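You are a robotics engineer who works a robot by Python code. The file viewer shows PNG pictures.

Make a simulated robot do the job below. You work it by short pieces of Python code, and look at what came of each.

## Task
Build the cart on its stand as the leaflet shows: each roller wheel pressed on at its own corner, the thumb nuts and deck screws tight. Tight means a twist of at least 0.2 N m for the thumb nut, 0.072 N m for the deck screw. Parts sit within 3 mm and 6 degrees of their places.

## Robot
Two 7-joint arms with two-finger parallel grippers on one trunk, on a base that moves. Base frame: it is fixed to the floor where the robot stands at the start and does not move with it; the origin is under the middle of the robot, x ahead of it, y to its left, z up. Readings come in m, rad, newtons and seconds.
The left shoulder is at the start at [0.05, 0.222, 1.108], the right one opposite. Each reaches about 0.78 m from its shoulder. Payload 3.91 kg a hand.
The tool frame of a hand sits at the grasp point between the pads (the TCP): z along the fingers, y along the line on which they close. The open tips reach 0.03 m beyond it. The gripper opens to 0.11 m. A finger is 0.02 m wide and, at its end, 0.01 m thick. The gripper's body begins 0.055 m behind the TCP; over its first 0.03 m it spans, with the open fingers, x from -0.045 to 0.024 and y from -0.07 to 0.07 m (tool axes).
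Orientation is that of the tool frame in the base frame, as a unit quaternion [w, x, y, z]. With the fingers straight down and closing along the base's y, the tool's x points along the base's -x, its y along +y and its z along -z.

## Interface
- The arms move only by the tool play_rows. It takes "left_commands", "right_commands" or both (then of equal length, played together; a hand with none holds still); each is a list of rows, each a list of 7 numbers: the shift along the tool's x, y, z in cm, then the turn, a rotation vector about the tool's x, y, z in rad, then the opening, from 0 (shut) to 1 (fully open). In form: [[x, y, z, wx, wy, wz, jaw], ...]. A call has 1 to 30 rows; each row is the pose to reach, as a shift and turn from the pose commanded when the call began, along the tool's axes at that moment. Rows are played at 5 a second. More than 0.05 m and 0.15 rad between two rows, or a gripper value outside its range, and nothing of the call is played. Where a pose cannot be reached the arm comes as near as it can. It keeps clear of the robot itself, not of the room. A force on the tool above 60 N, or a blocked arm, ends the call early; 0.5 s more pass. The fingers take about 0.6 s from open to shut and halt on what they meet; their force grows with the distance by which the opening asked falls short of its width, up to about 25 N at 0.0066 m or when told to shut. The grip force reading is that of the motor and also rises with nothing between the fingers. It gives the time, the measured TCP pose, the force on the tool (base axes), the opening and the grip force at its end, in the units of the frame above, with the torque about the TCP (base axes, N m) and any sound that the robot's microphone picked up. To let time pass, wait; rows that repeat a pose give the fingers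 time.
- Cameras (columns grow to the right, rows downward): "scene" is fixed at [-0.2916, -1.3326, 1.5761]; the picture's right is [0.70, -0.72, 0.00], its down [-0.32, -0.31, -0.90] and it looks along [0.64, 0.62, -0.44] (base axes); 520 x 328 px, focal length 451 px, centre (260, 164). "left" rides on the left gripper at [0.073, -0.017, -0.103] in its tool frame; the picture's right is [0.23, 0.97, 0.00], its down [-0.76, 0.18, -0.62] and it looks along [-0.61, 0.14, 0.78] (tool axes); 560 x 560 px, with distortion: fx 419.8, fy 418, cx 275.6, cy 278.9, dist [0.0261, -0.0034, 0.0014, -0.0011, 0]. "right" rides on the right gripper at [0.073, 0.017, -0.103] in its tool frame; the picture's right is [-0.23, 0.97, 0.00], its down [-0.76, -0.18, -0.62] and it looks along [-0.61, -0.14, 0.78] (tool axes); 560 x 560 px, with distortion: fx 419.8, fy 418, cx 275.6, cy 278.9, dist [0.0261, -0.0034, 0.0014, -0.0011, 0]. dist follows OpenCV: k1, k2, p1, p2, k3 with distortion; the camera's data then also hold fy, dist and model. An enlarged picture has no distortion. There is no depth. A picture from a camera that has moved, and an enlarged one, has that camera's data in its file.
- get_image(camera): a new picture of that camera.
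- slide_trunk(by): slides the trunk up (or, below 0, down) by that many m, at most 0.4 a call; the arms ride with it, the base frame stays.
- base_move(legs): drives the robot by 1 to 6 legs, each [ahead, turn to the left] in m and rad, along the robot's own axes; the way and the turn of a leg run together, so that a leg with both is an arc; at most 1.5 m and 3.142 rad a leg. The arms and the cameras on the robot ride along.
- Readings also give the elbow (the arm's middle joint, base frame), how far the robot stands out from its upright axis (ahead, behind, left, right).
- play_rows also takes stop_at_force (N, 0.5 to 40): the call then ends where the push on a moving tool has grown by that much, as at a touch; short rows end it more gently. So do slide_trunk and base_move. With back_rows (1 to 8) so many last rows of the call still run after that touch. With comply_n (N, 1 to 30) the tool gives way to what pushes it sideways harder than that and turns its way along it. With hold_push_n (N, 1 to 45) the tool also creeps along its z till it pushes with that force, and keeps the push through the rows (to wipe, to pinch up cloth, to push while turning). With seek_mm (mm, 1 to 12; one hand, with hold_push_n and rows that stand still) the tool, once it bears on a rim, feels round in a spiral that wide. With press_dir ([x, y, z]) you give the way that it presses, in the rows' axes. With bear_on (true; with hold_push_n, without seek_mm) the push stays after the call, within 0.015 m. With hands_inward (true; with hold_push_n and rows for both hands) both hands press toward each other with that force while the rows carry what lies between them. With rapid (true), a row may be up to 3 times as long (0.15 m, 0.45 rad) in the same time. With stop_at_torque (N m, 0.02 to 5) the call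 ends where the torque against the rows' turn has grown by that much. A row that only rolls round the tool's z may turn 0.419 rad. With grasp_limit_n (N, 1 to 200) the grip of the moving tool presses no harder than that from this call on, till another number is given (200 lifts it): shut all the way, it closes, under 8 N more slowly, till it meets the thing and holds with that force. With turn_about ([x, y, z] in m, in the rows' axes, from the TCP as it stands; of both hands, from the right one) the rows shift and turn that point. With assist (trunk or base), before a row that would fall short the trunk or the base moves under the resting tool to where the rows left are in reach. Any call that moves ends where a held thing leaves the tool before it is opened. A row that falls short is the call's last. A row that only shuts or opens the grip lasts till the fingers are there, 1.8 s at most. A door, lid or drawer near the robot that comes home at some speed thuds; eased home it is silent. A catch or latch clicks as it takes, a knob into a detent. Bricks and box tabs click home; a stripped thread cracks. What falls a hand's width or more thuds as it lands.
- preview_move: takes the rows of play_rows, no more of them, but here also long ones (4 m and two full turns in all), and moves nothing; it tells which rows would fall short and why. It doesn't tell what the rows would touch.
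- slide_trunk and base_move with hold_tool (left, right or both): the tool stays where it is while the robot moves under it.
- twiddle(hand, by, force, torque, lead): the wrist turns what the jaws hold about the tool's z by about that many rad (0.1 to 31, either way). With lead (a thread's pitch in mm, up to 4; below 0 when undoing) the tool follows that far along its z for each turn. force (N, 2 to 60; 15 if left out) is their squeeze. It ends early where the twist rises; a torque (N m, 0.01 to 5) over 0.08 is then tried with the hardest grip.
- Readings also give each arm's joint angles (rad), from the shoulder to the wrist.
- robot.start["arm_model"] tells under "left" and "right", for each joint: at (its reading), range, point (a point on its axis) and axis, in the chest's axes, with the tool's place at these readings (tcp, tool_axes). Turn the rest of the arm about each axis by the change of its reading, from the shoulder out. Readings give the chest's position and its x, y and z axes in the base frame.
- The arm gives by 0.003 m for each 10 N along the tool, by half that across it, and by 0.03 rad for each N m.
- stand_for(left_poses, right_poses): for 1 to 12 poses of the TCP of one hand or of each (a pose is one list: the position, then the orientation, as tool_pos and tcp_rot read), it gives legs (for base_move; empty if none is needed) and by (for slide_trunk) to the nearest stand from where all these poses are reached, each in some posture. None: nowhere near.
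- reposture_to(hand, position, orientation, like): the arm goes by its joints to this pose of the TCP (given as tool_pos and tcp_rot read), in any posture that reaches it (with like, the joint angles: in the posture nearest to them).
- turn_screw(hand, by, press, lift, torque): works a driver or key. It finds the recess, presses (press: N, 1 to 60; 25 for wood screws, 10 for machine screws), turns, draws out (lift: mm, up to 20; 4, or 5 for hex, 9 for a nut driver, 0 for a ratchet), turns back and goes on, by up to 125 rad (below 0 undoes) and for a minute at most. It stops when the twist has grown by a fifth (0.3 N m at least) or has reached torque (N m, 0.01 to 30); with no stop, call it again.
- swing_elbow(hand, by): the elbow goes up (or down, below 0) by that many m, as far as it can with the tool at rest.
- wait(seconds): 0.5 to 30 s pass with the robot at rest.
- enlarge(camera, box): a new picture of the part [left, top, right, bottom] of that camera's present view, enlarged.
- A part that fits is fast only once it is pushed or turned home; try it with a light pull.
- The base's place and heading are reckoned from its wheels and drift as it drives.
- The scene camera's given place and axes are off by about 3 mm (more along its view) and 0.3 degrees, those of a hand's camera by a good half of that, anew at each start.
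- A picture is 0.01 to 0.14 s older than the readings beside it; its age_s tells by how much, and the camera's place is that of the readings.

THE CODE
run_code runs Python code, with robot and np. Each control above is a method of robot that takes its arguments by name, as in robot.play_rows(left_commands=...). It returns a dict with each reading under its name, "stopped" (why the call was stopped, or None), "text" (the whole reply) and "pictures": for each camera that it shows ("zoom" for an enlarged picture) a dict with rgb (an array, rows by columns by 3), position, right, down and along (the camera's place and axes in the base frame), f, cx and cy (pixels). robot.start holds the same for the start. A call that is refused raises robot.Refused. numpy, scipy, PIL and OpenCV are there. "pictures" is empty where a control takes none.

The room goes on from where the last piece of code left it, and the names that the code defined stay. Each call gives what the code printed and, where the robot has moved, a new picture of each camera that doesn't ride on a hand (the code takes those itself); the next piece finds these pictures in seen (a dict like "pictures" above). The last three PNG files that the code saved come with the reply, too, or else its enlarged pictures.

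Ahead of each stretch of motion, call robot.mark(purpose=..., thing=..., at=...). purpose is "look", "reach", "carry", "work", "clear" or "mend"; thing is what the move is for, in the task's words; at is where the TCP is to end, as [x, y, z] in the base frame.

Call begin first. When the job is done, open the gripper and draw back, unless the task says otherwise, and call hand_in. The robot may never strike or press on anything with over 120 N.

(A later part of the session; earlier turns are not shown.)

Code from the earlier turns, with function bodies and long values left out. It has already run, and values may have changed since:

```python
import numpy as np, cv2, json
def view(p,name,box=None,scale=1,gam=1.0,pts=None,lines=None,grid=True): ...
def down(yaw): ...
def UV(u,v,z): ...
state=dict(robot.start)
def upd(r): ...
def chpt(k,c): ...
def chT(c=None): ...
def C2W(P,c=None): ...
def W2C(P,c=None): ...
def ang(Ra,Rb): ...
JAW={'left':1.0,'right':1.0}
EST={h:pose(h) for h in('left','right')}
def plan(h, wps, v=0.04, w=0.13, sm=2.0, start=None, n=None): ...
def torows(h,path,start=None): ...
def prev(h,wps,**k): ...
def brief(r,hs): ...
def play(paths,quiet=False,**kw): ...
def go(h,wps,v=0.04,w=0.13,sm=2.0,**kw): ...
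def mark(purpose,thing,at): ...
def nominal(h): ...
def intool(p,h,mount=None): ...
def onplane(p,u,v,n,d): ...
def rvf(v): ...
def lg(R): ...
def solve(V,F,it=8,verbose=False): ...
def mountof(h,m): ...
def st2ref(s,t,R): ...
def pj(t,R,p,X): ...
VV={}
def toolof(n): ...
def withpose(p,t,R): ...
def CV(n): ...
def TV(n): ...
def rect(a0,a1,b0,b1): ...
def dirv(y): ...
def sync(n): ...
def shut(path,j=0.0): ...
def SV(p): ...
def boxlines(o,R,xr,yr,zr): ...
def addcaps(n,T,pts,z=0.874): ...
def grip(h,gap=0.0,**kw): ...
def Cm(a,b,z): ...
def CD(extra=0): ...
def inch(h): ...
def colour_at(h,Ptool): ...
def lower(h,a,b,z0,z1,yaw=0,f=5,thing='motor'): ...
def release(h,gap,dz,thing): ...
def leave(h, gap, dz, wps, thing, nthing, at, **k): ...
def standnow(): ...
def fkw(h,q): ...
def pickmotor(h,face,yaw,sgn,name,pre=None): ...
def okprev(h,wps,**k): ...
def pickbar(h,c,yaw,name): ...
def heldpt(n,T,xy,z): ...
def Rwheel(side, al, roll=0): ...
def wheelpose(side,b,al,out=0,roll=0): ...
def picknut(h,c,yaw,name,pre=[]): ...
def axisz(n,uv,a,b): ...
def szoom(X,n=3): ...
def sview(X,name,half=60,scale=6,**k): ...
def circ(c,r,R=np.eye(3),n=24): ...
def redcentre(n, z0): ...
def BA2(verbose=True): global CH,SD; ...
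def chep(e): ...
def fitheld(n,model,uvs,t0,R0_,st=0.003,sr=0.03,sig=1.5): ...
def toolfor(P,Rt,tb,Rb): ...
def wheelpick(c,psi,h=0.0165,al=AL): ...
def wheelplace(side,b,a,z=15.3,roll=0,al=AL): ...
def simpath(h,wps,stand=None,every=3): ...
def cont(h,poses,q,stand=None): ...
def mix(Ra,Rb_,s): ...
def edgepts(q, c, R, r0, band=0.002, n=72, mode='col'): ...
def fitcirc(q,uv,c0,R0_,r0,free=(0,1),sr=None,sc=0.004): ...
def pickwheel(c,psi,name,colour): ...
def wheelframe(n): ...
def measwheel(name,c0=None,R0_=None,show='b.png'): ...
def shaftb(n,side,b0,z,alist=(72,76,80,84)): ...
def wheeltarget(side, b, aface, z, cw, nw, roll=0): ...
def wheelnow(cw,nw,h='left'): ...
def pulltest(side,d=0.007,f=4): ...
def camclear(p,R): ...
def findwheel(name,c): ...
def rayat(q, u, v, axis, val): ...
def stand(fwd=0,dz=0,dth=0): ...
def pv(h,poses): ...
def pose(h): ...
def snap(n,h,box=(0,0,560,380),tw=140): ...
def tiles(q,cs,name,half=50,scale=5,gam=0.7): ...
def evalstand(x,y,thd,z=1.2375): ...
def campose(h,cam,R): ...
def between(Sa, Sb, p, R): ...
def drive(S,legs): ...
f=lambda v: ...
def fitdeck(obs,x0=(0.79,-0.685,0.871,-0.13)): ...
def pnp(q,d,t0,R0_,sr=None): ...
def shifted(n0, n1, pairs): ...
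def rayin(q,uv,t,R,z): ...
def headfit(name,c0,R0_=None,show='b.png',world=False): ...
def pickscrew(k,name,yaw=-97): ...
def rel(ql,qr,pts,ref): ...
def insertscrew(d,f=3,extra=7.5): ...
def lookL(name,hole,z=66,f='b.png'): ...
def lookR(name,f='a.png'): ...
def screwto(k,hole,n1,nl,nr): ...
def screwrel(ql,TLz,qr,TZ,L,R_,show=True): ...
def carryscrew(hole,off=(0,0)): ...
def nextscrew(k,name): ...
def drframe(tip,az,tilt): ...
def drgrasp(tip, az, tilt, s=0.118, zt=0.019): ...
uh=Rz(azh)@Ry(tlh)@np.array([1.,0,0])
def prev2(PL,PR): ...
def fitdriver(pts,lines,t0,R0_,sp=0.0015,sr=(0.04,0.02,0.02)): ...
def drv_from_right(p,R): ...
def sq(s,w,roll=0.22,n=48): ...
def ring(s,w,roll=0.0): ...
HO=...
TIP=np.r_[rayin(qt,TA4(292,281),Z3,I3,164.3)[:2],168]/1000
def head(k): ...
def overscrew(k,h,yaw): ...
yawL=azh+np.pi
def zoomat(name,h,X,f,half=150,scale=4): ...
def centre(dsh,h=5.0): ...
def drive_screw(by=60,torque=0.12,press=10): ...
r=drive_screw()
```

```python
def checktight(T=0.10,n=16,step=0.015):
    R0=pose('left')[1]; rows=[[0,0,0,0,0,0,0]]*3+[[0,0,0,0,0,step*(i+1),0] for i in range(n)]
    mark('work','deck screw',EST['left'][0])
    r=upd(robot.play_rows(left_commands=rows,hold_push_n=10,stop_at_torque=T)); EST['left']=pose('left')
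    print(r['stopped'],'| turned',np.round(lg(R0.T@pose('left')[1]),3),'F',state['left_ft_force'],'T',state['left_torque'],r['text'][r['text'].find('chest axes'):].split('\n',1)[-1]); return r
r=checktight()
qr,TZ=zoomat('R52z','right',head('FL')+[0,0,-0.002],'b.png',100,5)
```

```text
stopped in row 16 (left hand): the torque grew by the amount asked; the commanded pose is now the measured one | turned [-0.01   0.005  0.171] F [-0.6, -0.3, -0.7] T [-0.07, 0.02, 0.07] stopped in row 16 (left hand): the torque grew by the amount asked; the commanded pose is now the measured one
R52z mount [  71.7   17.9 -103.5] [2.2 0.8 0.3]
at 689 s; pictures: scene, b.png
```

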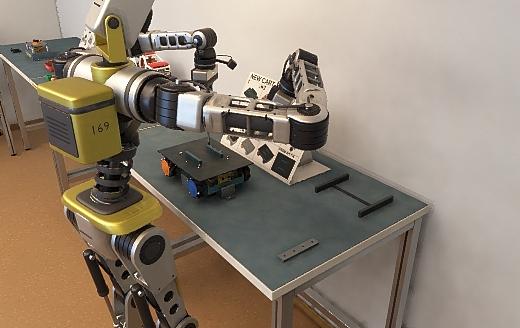

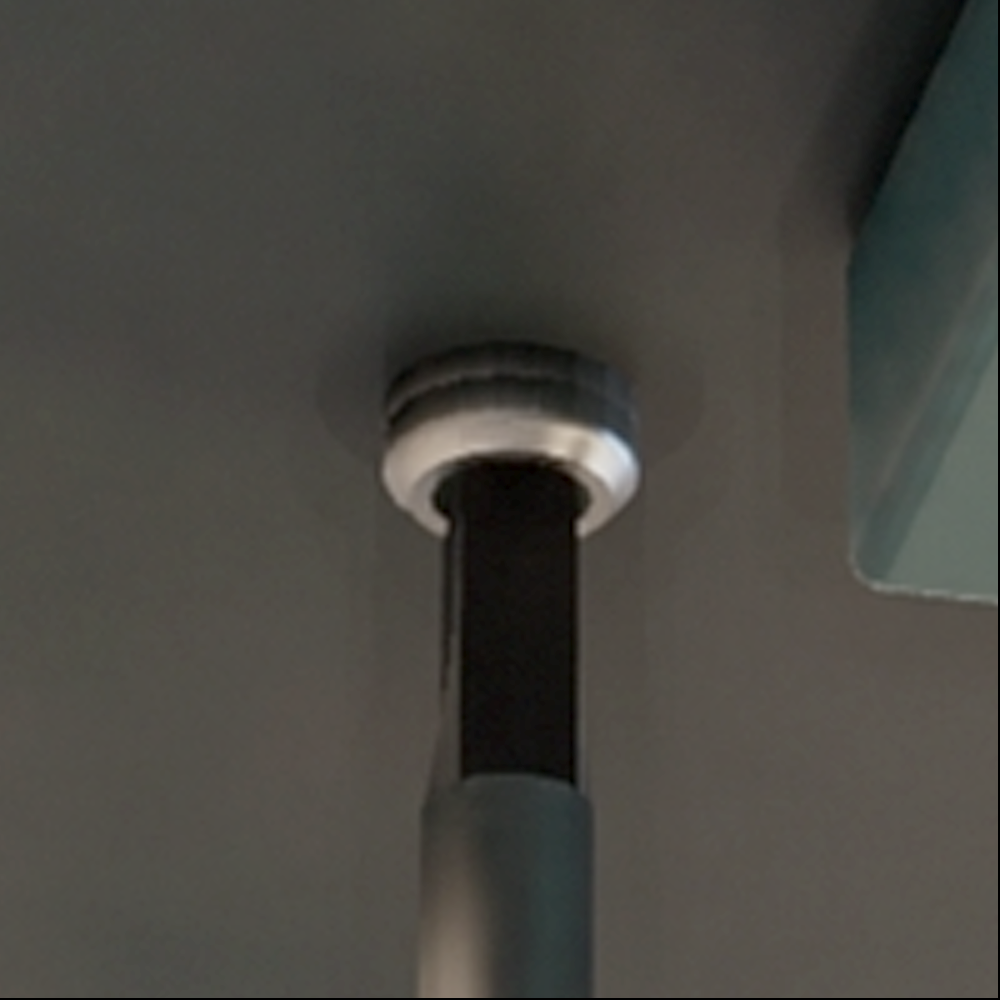

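```python
def toscrew(k,nl,nr,yaw=None):
    p0,R0=EST['left']; y=np.arctan2(-R0[1,0],-R0[0,0]) if yaw is None else yaw
    pa,Ra=overscrew(k,0.017,y); pb,Rb=overscrew(k,0.0065,y)
    wl=[(p0+[0,0,0.008],R0,None,0.006),(np.r_[p0[:2],pa[2]],mix(R0,Ra,0.1),None,0.02),(pa,Ra,None,0.03),(pb,Rb,None,0.006)]
    if not okprev('left',wl): return
    mark('carry','screwdriver',pb); go('left',wl,sm=1.5)
    return zoomat(nl,'left',head(k)+[0,0,0.004],'a.png',100,5)+zoomat(nr,'right',head(k)+[0,0,0.004],'b.png',100,5)
ql,TLz,qr,TZ=toscrew('NL','L87','R53z')
```

```text
10 rows: every row is in reach
left err mm [-0.2 -0.8 -0.8] mrad [ 4.5 -0.2 -4.4]
t=691.0 left pos [0.483, -0.2106, 1.1211] gap 0.033 grip 25.1 F [-0.3, -0.3, -0.2] T [-0.02, 0.01, -0.01] q [1.68, 0.5, -1.38, 2.24, -1.34, 1.71, 0.66]
  >> left joints allow a turn about the tool's z of: [3.665, -2.443]
L87 mount [  73.2  -18.9 -104.3] [ 1.6  2.6 -2.7]
R53z mount [  71.8   17.8 -103.4] [2.2 0.9 0.2]
at 691 s; pictures: scene, a.png, b.png
```

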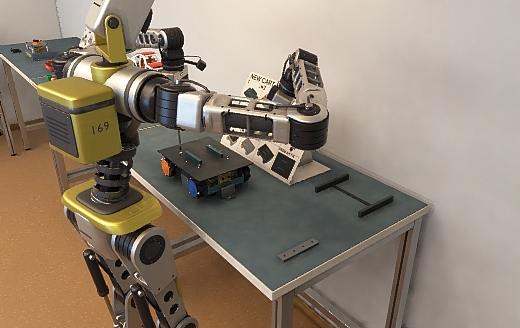

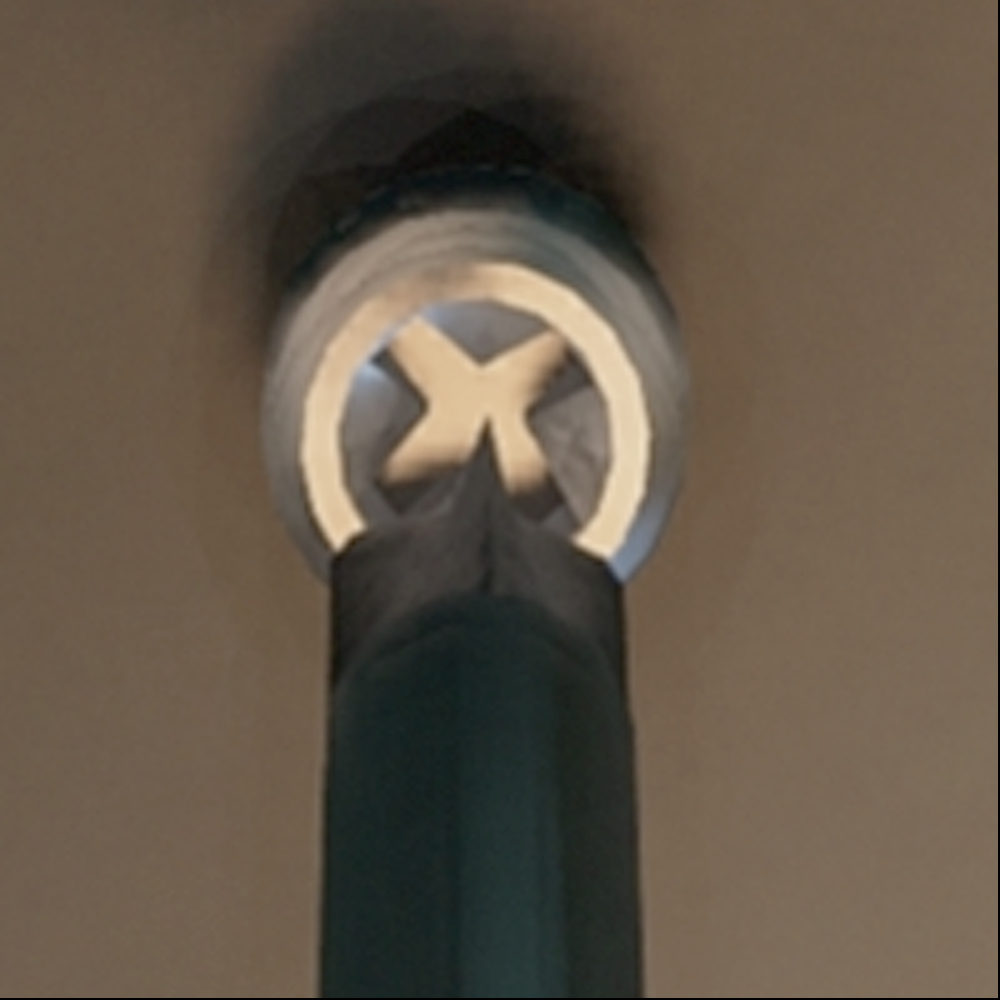

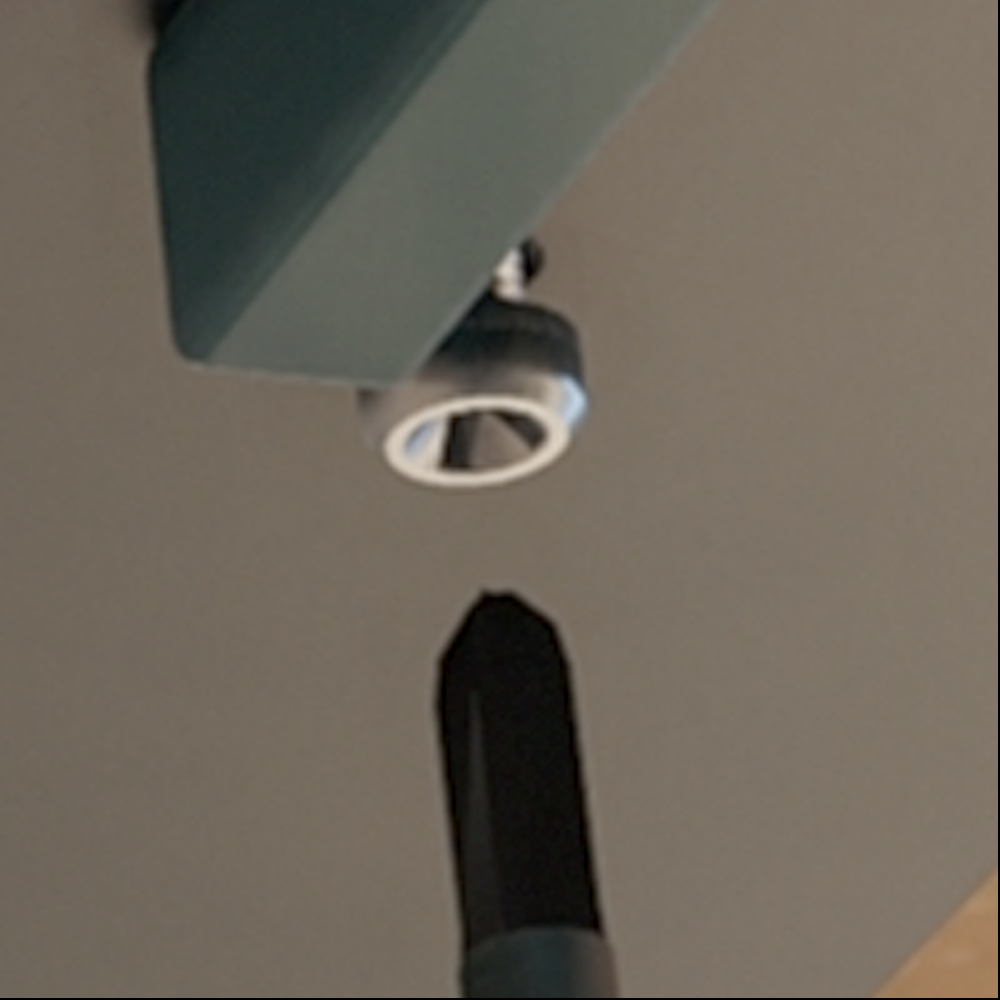

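```python
d=rel(ql,qr,{'head':(TLz(476,441),TZ(477,441)),'sh':(TLz(478,571),TZ(504,675))},'head')
if np.hypot(*d['sh'][:2])>1.1: centre(d['sh'])
r=drive_screw()
qr,TZ=zoomat('R54z','right',head('NL')+[0,0,-0.001],'b.png',100,5)
```

```text
head [-53.52  57.89  70.1 ] rel [0. 0. 0.] [0.02 0.02]
sh [-53.35  57.61  80.62] rel [ 0.18 -0.28 10.52] [0.04 0.04]
t 752.0 |  | turned: 15.673 | stopped None | pos [-55.3  58.6 236.4] lean 0.4 J7 -2.231
R54z mount [  71.9   17.8 -103.3] [0.7 1.8 1.1]
at 752 s; pictures: scene, b.png
```

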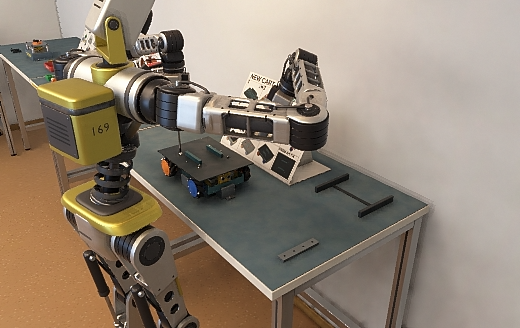

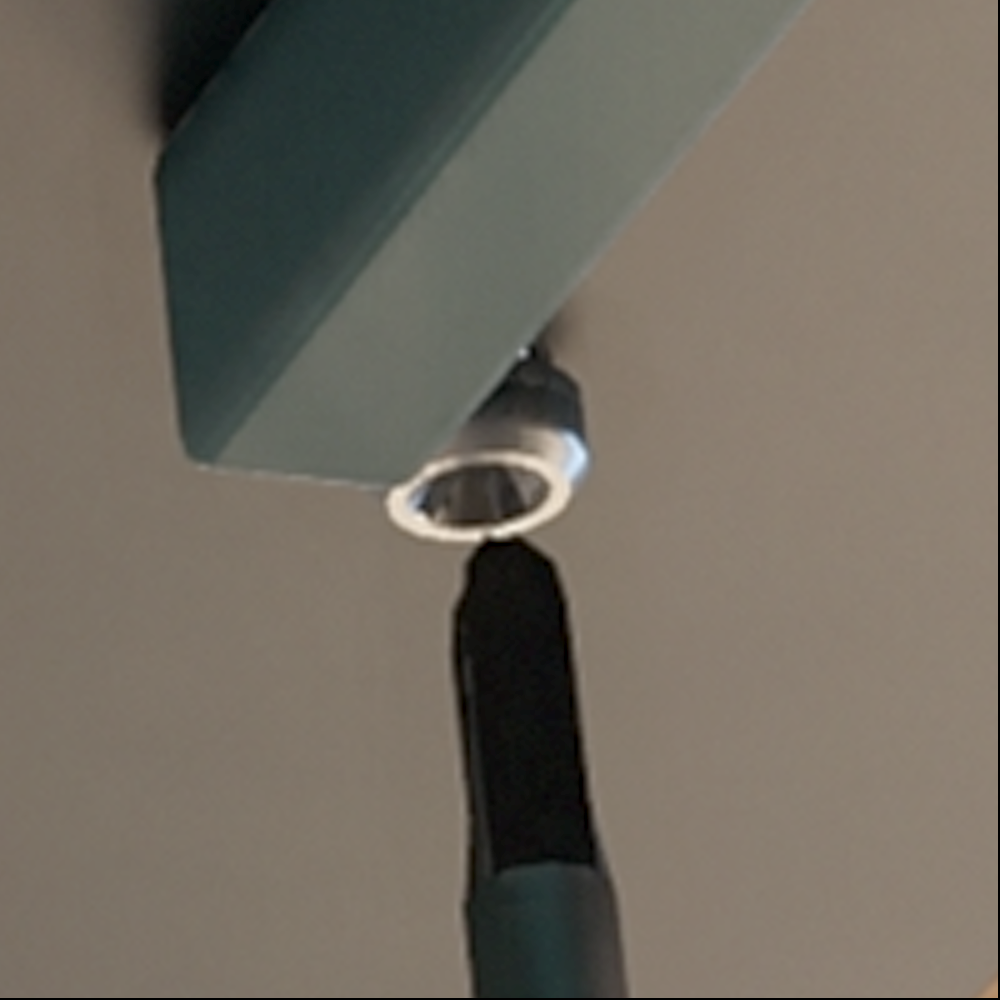

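```python
r=drive_screw()
qr,TZ=zoomat('R55z','right',head('NL')+[0,0,-0.001],'b.png',100,5)
```

```text
t 801.7 |  | turned: 16.005
stopped: the twist has grown | stopped the twist has grown | pos [-54.8  57.8 229.2] lean 0.3 J7 0.998
R55z mount [  71.7   17.9 -103.5] [2.2 0.9 0.4]
at 802 s; pictures: scene, b.png
```

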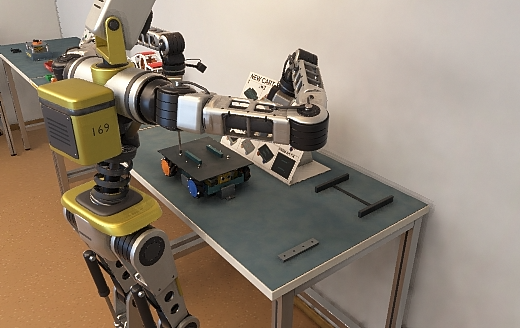

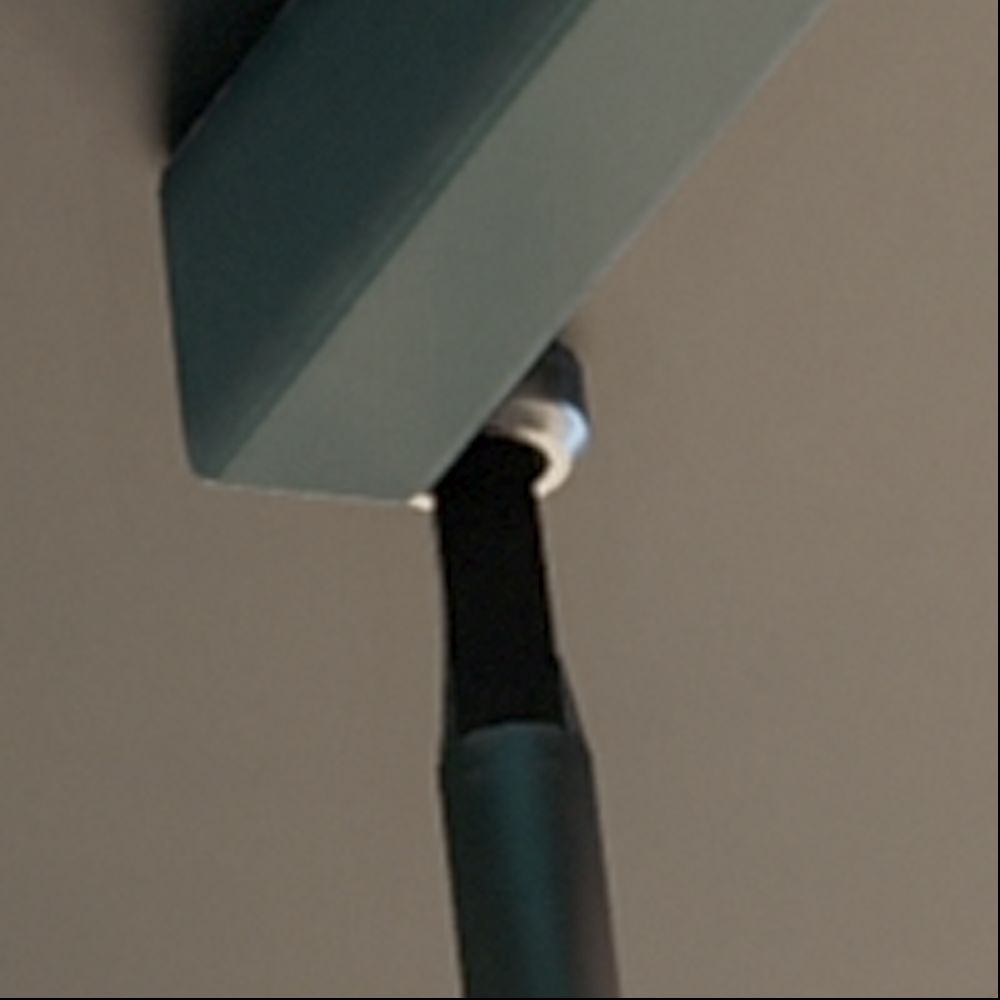

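```python
r=checktight(n=22)
if r['stopped'] and 'torque grew' in r['stopped']:
    ql,TLz,qr,TZ=toscrew('NR','L88','R56z')
```

```text
stopped in row 16 (left hand): the torque grew by the amount asked; the commanded pose is now the measured one | turned [-0.004 -0.     0.17 ] F [0.0, -0.4, -1.2] T [-0.01, -0.02, 0.03] stopped in row 16 (left hand): the torque grew by the amount asked; the commanded pose is now the measured one
10 rows: every row is in reach
left err mm [ 1.6 -1.8  1.6] mrad [ 3.4  2.9 -1.8]
t=808.8 left pos [0.4688, -0.3266, 1.1232] gap 0.0325 grip 25.0 F [-0.2, -0.1, -1.0] T [0.04, -0.01, -0.03] q [1.84, 0.08, -1.5, 1.98, -1.28, 1.55, 1.0]
  >> left joints allow a turn about the tool's z of: [4.014, -2.967]
L88 mount [  73.5  -18.  -104.1] [-1.   0.6 -0.5]
R56z mount [  71.8   17.8 -103.4] [2.1 1.  0.1]
at 809 s; pictures: scene, a.png, b.png
```

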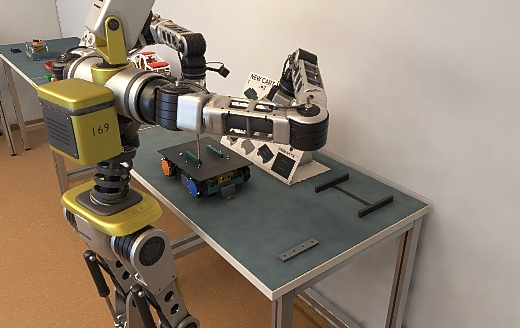

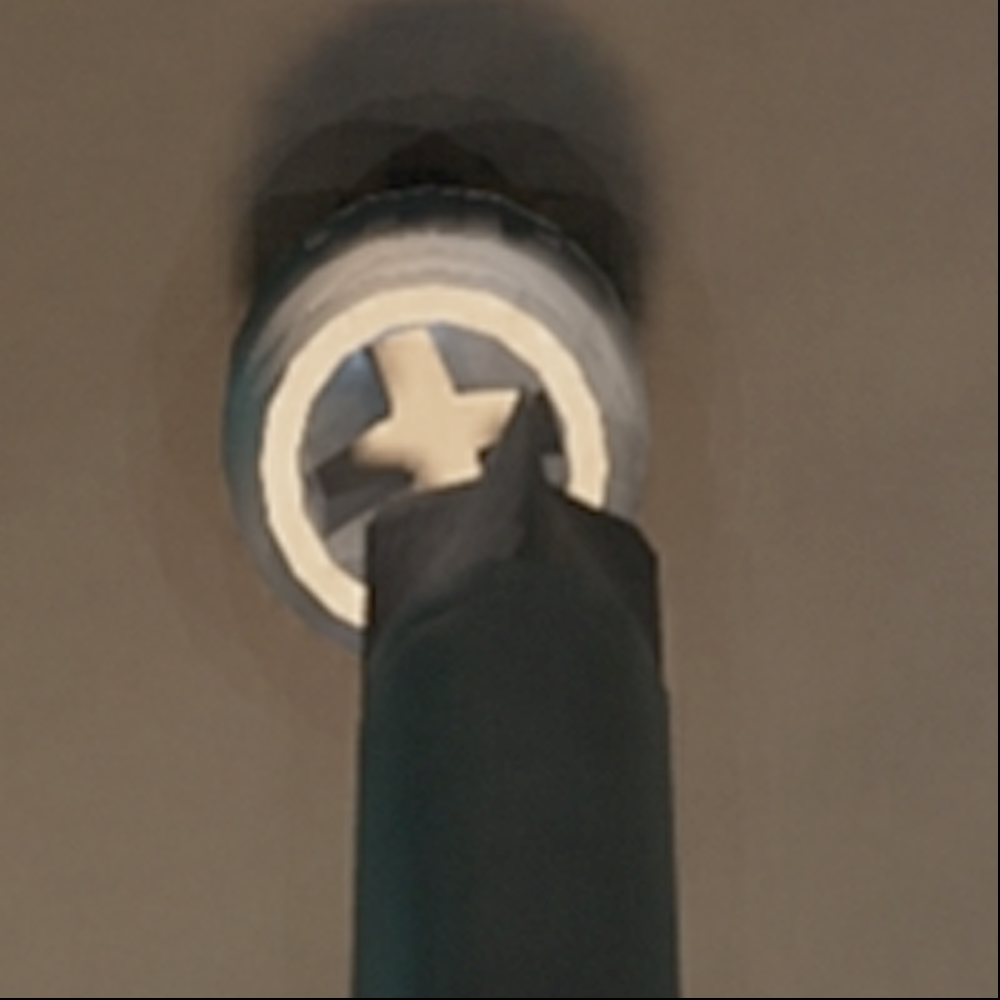

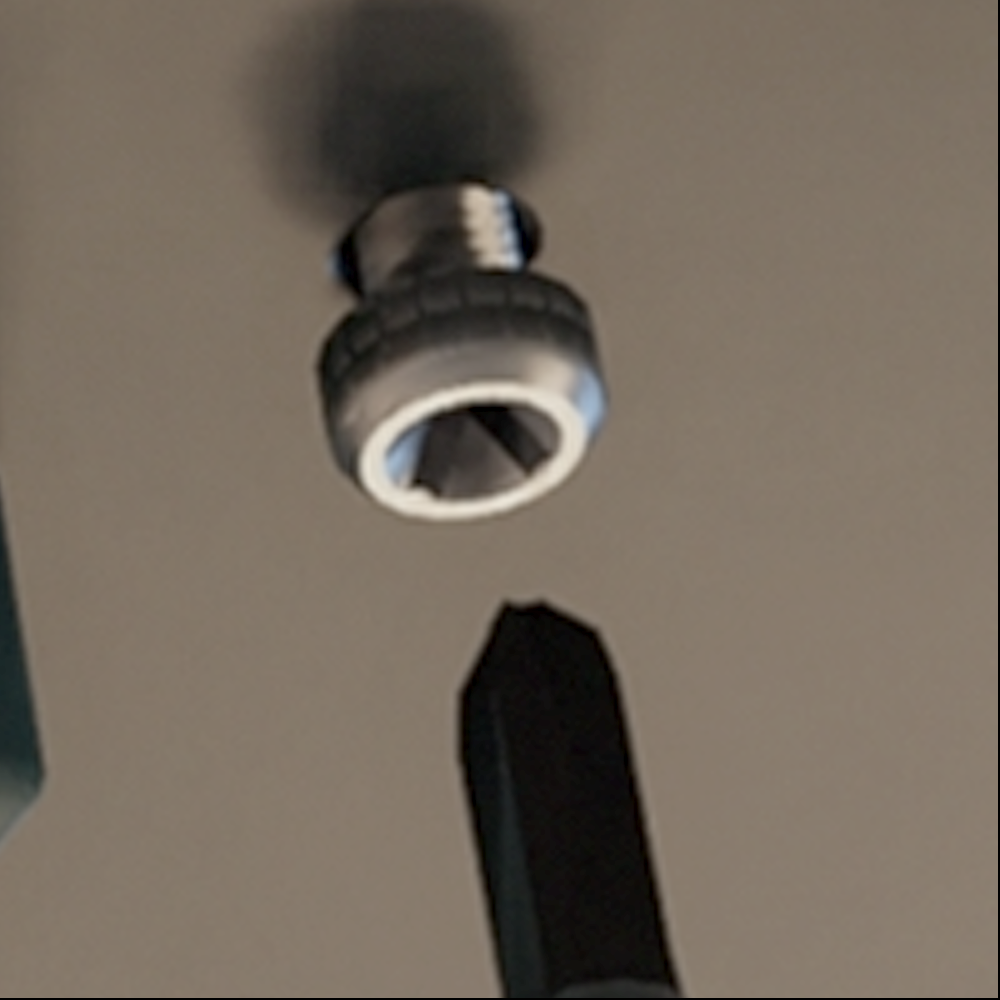

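```python
d=rel(ql,qr,{'head':(TLz(433,464),TZ(472,451)),'sh':(TLz(513,541),TZ(539,695))},'head')
if np.hypot(*d['sh'][:2])>1.1: centre(d['sh'])
r=drive_screw()
qr,TZ=zoomat('R57z','right',head('NR')+[0,0,-0.001],'b.png',100,5)
```

```text
head [-53.73 -56.96  69.72] rel [0. 0. 0.] [0.29 0.29]
sh [-53.06 -59.15  80.74] rel [ 0.67 -2.2  11.02] [0.28 0.28]
t 868.6 |  | turned: 16.546 | stopped None | pos [-55.4 -55.5 237.1] lean 0.3 J7 -2.227
R57z mount [  71.9   17.8 -103.3] [0.8 1.8 1.1]
at 869 s; pictures: scene, b.png
```

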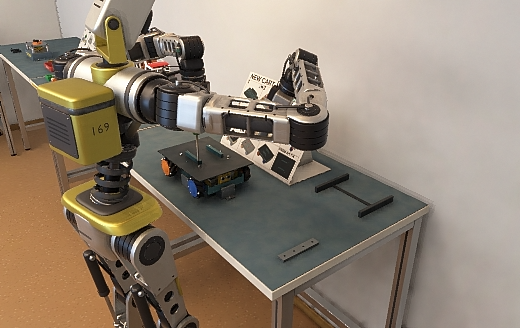

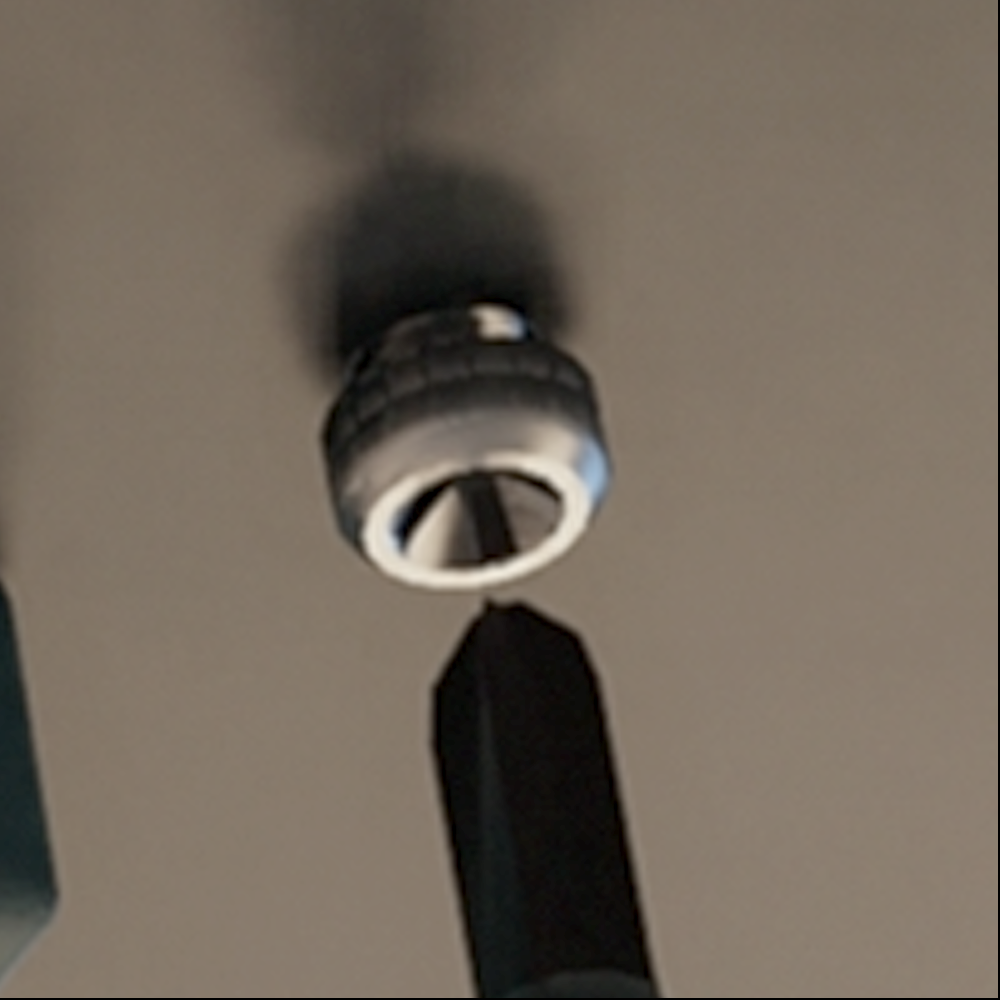

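```python
r=drive_screw()
qr,TZ=zoomat('R58z','right',head('NR')+[0,0,-0.001],'b.png',100,5)
```

```text
t 912.9 |  | turned: 15.708
stopped: the twist has grown | stopped the twist has grown | pos [-55.3 -58.2 228.9] lean 0.2 J7 1.077
R58z mount [  71.7   17.8 -103.4] [2.2 0.9 0.4]
at 913 s; pictures: scene, b.png
```

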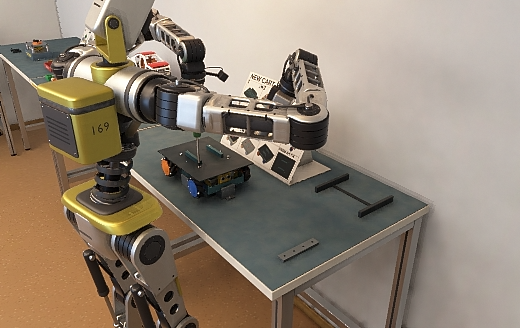

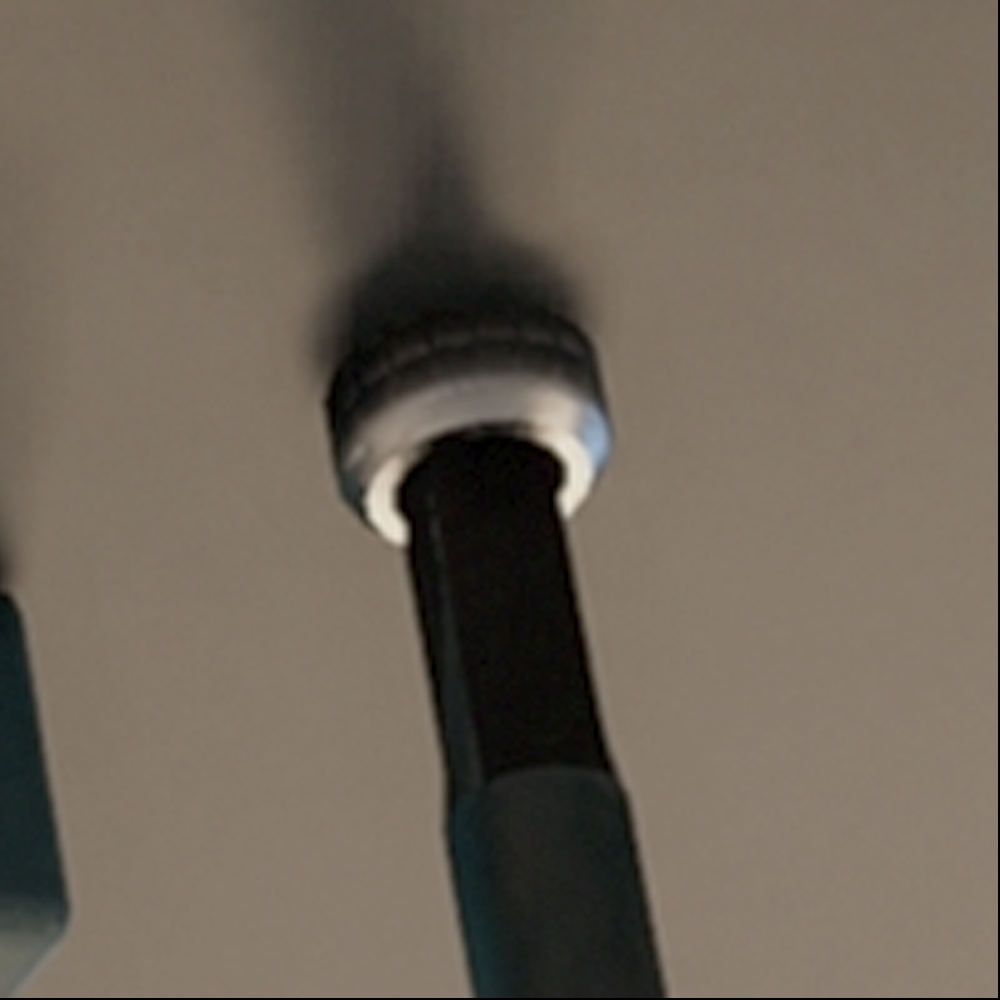

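```python
r=checktight(n=22)
if r['stopped'] and 'torque grew' in r['stopped']:
    ql,TLz,qr,TZ=toscrew('FR','L89','R59z')
```

```text
stopped in row 12 (left hand): the torque grew by the amount asked; the commanded pose is now the measured one | turned [-0.002  0.001  0.104] F [0.1, -0.5, -0.5] T [0.01, 0.01, 0.03] stopped in row 12 (left hand): the torque grew by the amount asked; the commanded pose is now the measured one
10 rows: every row is in reach
left err mm [3.6 1.1 0.1] mrad [ 3.4  2.9 -1.8]
t=918.5 left pos [0.5779, -0.3393, 1.1216] gap 0.0325 grip 25.2 F [0.4, 0.7, -2.1] T [-0.01, -0.04, -0.01] q [1.84, 0.04, -1.6, 1.58, -1.3, 1.55, 0.61]
  >> left joints allow a turn about the tool's z of: [3.665, -3.142]
L89 mount [  73.6  -18.4 -104.8] [ 0.8  1.7 -0.5]
R59z mount [  71.8   17.8 -103.4] [2.2 0.9 0.2]
at 919 s; pictures: scene, a.png, b.png
```

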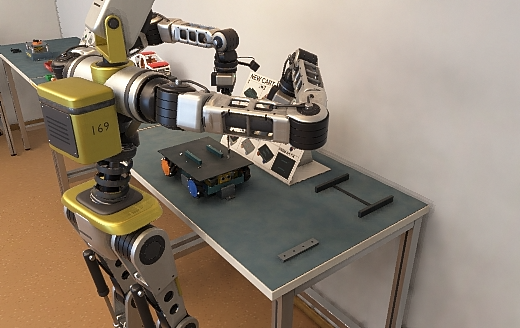

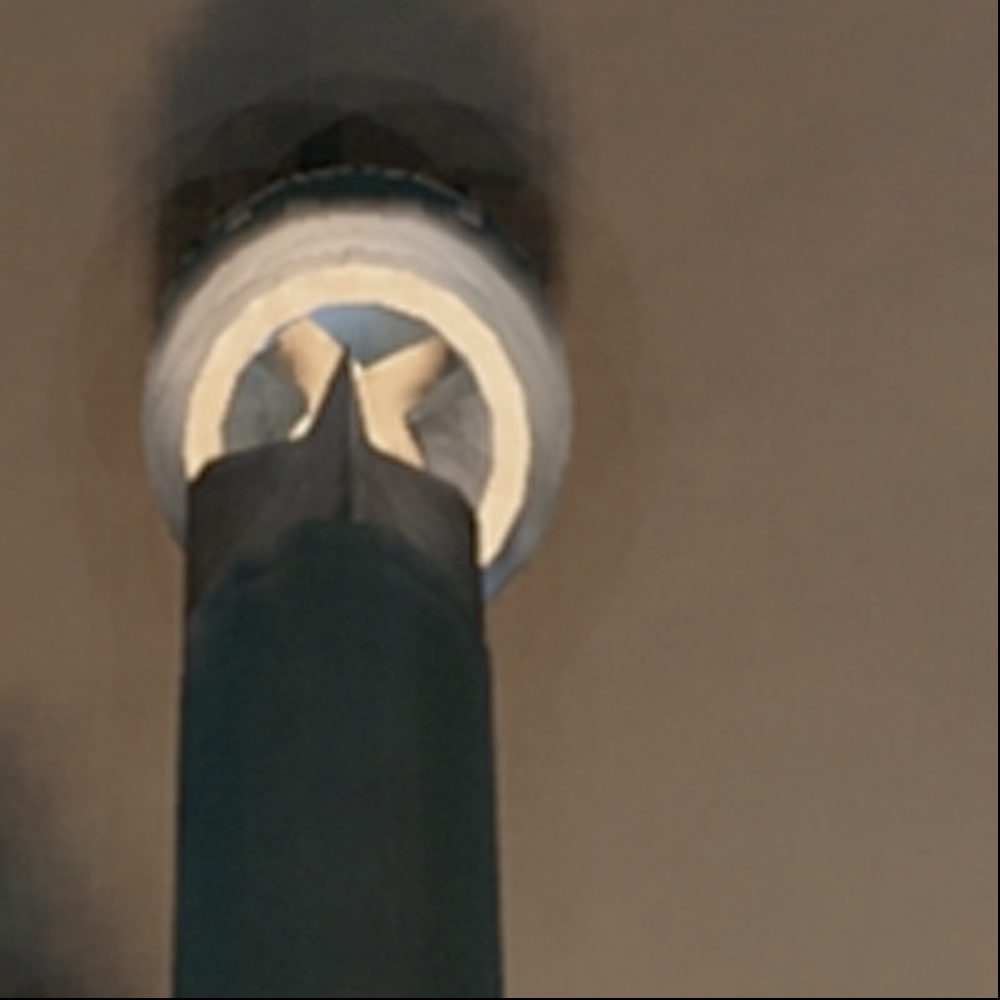

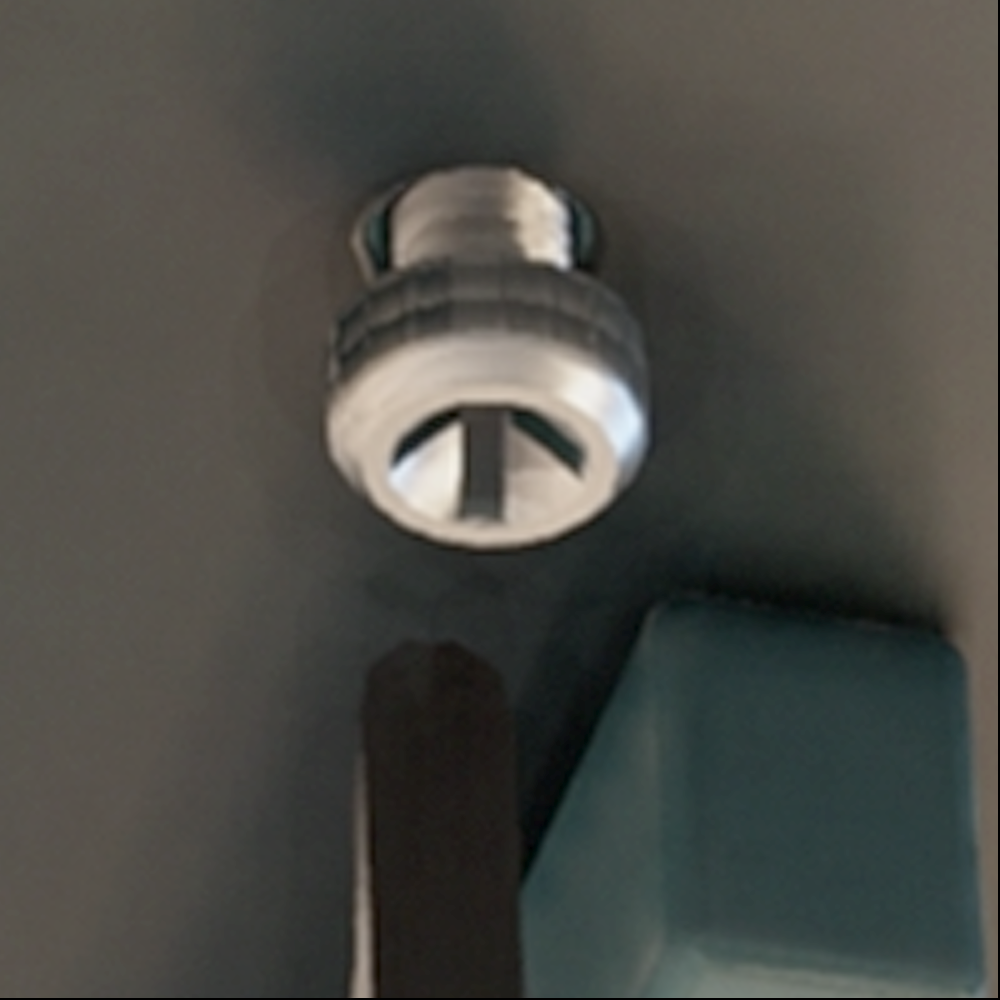

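```python
d=rel(ql,qr,{'head':(TLz(357,443),TZ(488,464)),'sh':(TLz(333,497),TZ(437,735))},'head')
if np.hypot(*d['sh'][:2])>1.1: centre(d['sh'])
r=drive_screw()
qr,TZ=zoomat('R60z','right',head('FR')+[0,0,-0.001],'b.png',100,5)
```

```text
head [ 54.69 -56.31  68.93] rel [0. 0. 0.] [0.95 0.95]
sh [ 56.55 -56.67  79.2 ] rel [ 1.86 -0.36 10.27] [0.91 0.91]
t 980.7 |  | turned: 15.499 | stopped None | pos [ 53.  -57.4 236.8] lean 0.3 J7 -2.192
R60z mount [  71.9   17.8 -103.2] [0.8 1.7 1. ]
at 981 s; pictures: scene, b.png
```

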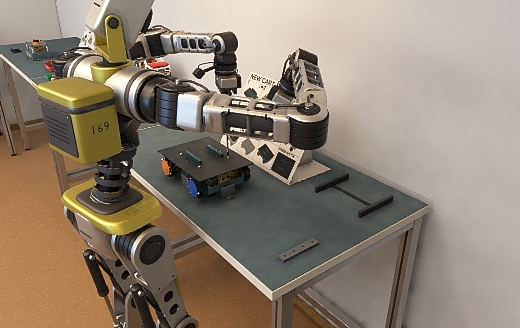

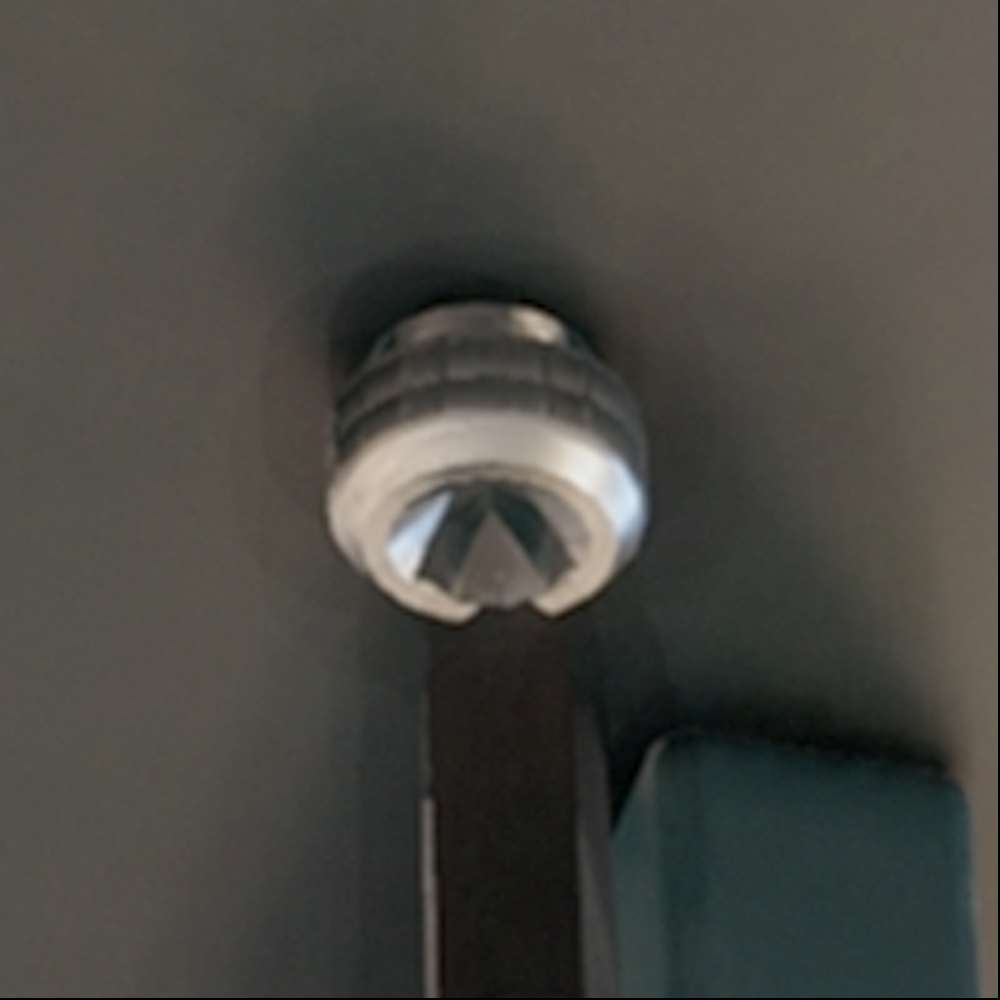

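```python
r=drive_screw()
qr,TZ=zoomat('R61z','right',head('FR')+[0,0,-0.001],'b.png',100,5)
```

```text
t 1033.0 |  | turned: 16.022
stopped: the twist has grown | stopped the twist has grown | pos [ 55.1 -59.  229.1] lean 0.4 J7 2.543
R61z mount [  71.8   17.8 -103.5] [2.2 0.9 0.4]
at 1033 s; pictures: scene, b.png
```

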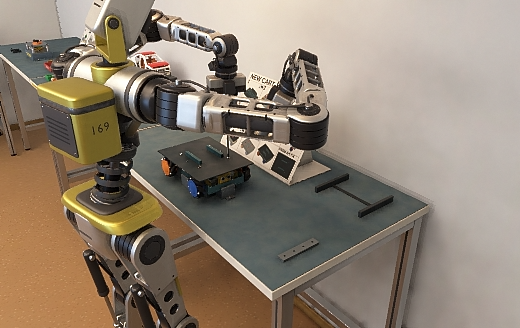

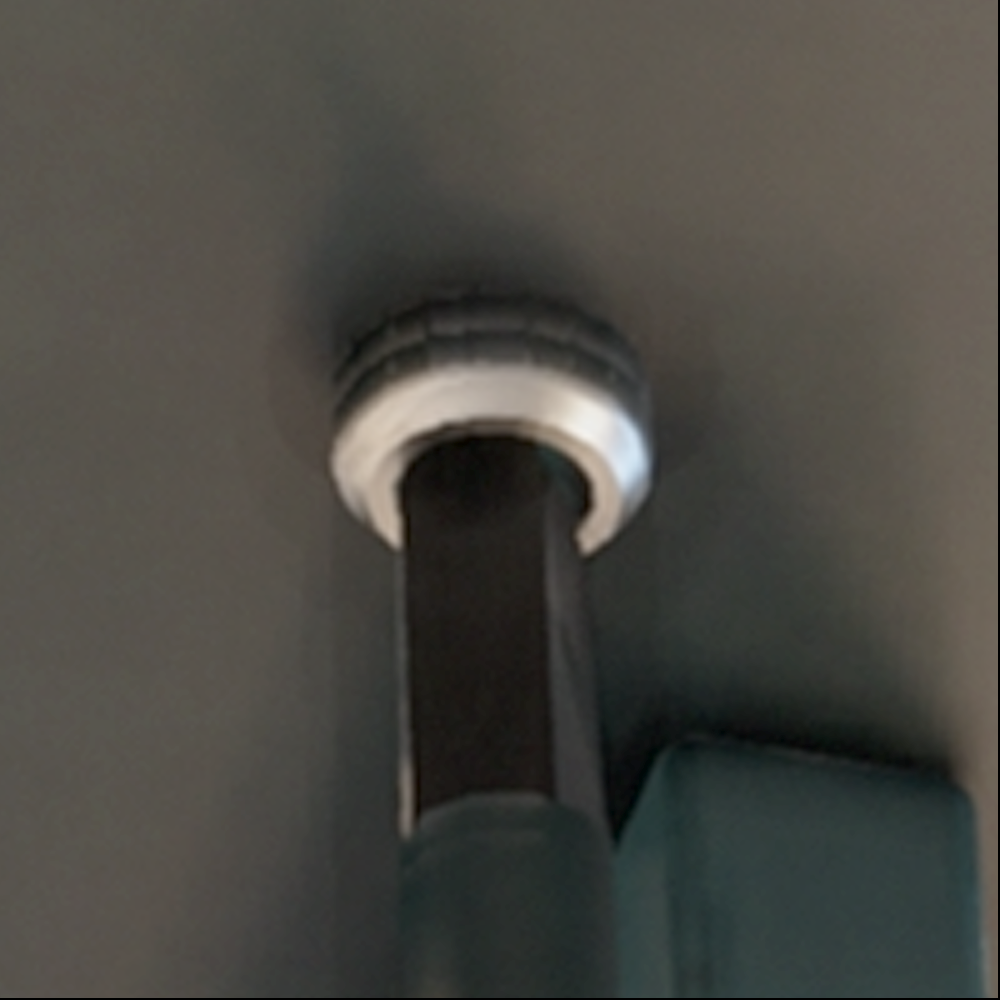

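```python
r=checktight(n=20)
p0,R0=EST['left']; pL,RL=HO['L']; pR,RR=HO['R']
Rv=down(yawL); print(np.degrees(ang(R0,Rv)),np.degrees(ang(R0,RL)))
wl=[(p0+[0,0,0.008],R0,None,0.006),(p0+[0,0,0.03],mix(R0,RL,0.04),None,0.02),((p0+pL)/2+[0,0,0.025],mix(R0,RL,0.5)),(pL,RL)]
PL=plan('left',wl,w=0.14); simpath('left',wl,every=4)
print([tuple(np.round(W2C(p+R@TIP)*1000).astype(int).tolist()) for p,R,_ in PL])
wr=[(pR-RR[:,2]*0.045+uh*0.05,RR,0.06),(pR-RR[:,2]*0.038,RR,0.05,0.025)]
PRr=plan('right',wr); PR=[(EST['right'][0],EST['right'][1],JAW['right'])]*(len(PL)-len(PRr)+4)+PRr
ok=prev2(PL,PR)
```

```text
stopped in row 14 (left hand): the torque grew by the amount asked; the commanded pose is now the measured one | turned [-0.004 -0.002  0.142] F [-0.5, -0.7, 0.5] T [-0.02, -0.01, 0.01] stopped in row 14 (left hand): the torque grew by the amount asked; the commanded pose is now the measured one
117.23150473462242 127.7352430856319
0 0.0 [ 1.95  0.03 -1.74  1.61 -1.2   1.41  2.41] elbow z 1.34
4 0.0 [ 2.09  0.08 -1.78  1.76 -1.25  1.31  2.26] elbow z 1.38
8 0.0 [ 2.03  0.27 -1.73  2.08 -1.67  1.22  2.09] elbow z 1.36
12 0.0 [ 1.88  0.52 -1.74  2.34 -2.12  1.1   1.79] elbow z 1.31
16 0.0 [ 1.44  0.84 -1.53  2.43 -2.39  0.86  1.11] elbow z 1.21
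20 0.0 [ 1.19  1.01 -1.38  2.35 -2.12  0.51  0.34] elbow z 1.17
[(53, -57, 64), (54, -57, 70), (59, -56, 82), (69, -53, 91), (82, -48, 93), (95, -44, 95), (107, -41, 98), (117, -40, 102), (127, -40, 106), (136, -41, 112), (143, -44, 117), (148, -47, 122), (151, -51, 126), (153, -56, 131), (152, -60, 136), (150, -65, 140), (146, -69, 145), (140, -73, 148), (134, -76, 151), (132, -77, 152)]
24 every row is in reach
at 1037 s; pictures: scene
```

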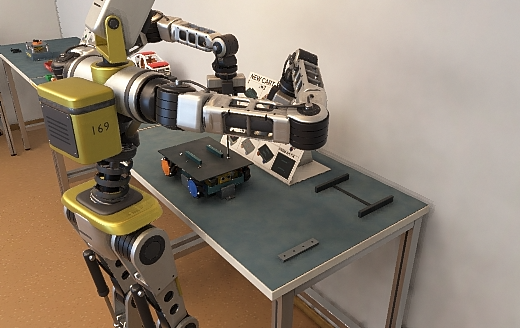

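```python
mark('carry','screwdriver',pL); r=play({'left':PL,'right':PR})
p=snap('R62','right'); q=CV('R62'); p=snap('L90','left'); view(p,'b.png',gam=0.7,scale=0.5)
tl,Rl=st2ref(VV['S3'],*toolof('L90'))
def ringw(s,w): return tl+ring(s,w)@Rl.T
view(q,'a.png',gam=0.7,scale=0.5,lines=[ringw(0.102,0.003),ringw(0.111,0.013),ringw(0.06,0.003)])
tr_,Rr_=st2ref(VV['S3'],*toolof('R62')); print(np.round(Rr_.T@(tl+Rl@np.array([0.0003,-0.0003,0.05])-tr_)*1000,2),np.round(Rr_.T@Rl[:,2],4))
```

```text
left err mm [ 0.4 -0.2 -2.8] mrad [ 0.6 -0.3 -1.7]
right err mm [0. 1. 1.] mrad [-3.   7.5  6.3]
t=1042.3 left pos [0.5792, -0.2344, 1.0979] gap 0.0326 grip 25.0 F [-0.1, -0.2, 0.1] T [-0.01, 0.01, 0.02] q [1.78, 0.96, -2.04, 2.33, -2.57, 0.22, 0.95]
t=1042.3 right pos [0.6103, -0.2949, 1.1306] gap 0.0498 grip 0.1 F [-0.7, -0.5, 0.3] T [-0.01, 0.0, 0.07] q [1.51, 0.52, -1.27, 1.74, -1.28, 1.52, 2.41]
  >> left joints allow a turn about the tool's z of: [4.189, -2.793] | right joints allow a turn about the tool's z of: [1.396, -5.411]
R62 mount [  71.7   17.8 -103.4] [ 2.5 -1.6  0.7]
L90 mount [  73.6  -19.9 -104.1] [ 4.6  0.2 -1. ]
[ 2.53 -2.83 57.15] [ 1.     -0.0054 -0.0015]
at 1042 s; pictures: scene, b.png, a.png
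```

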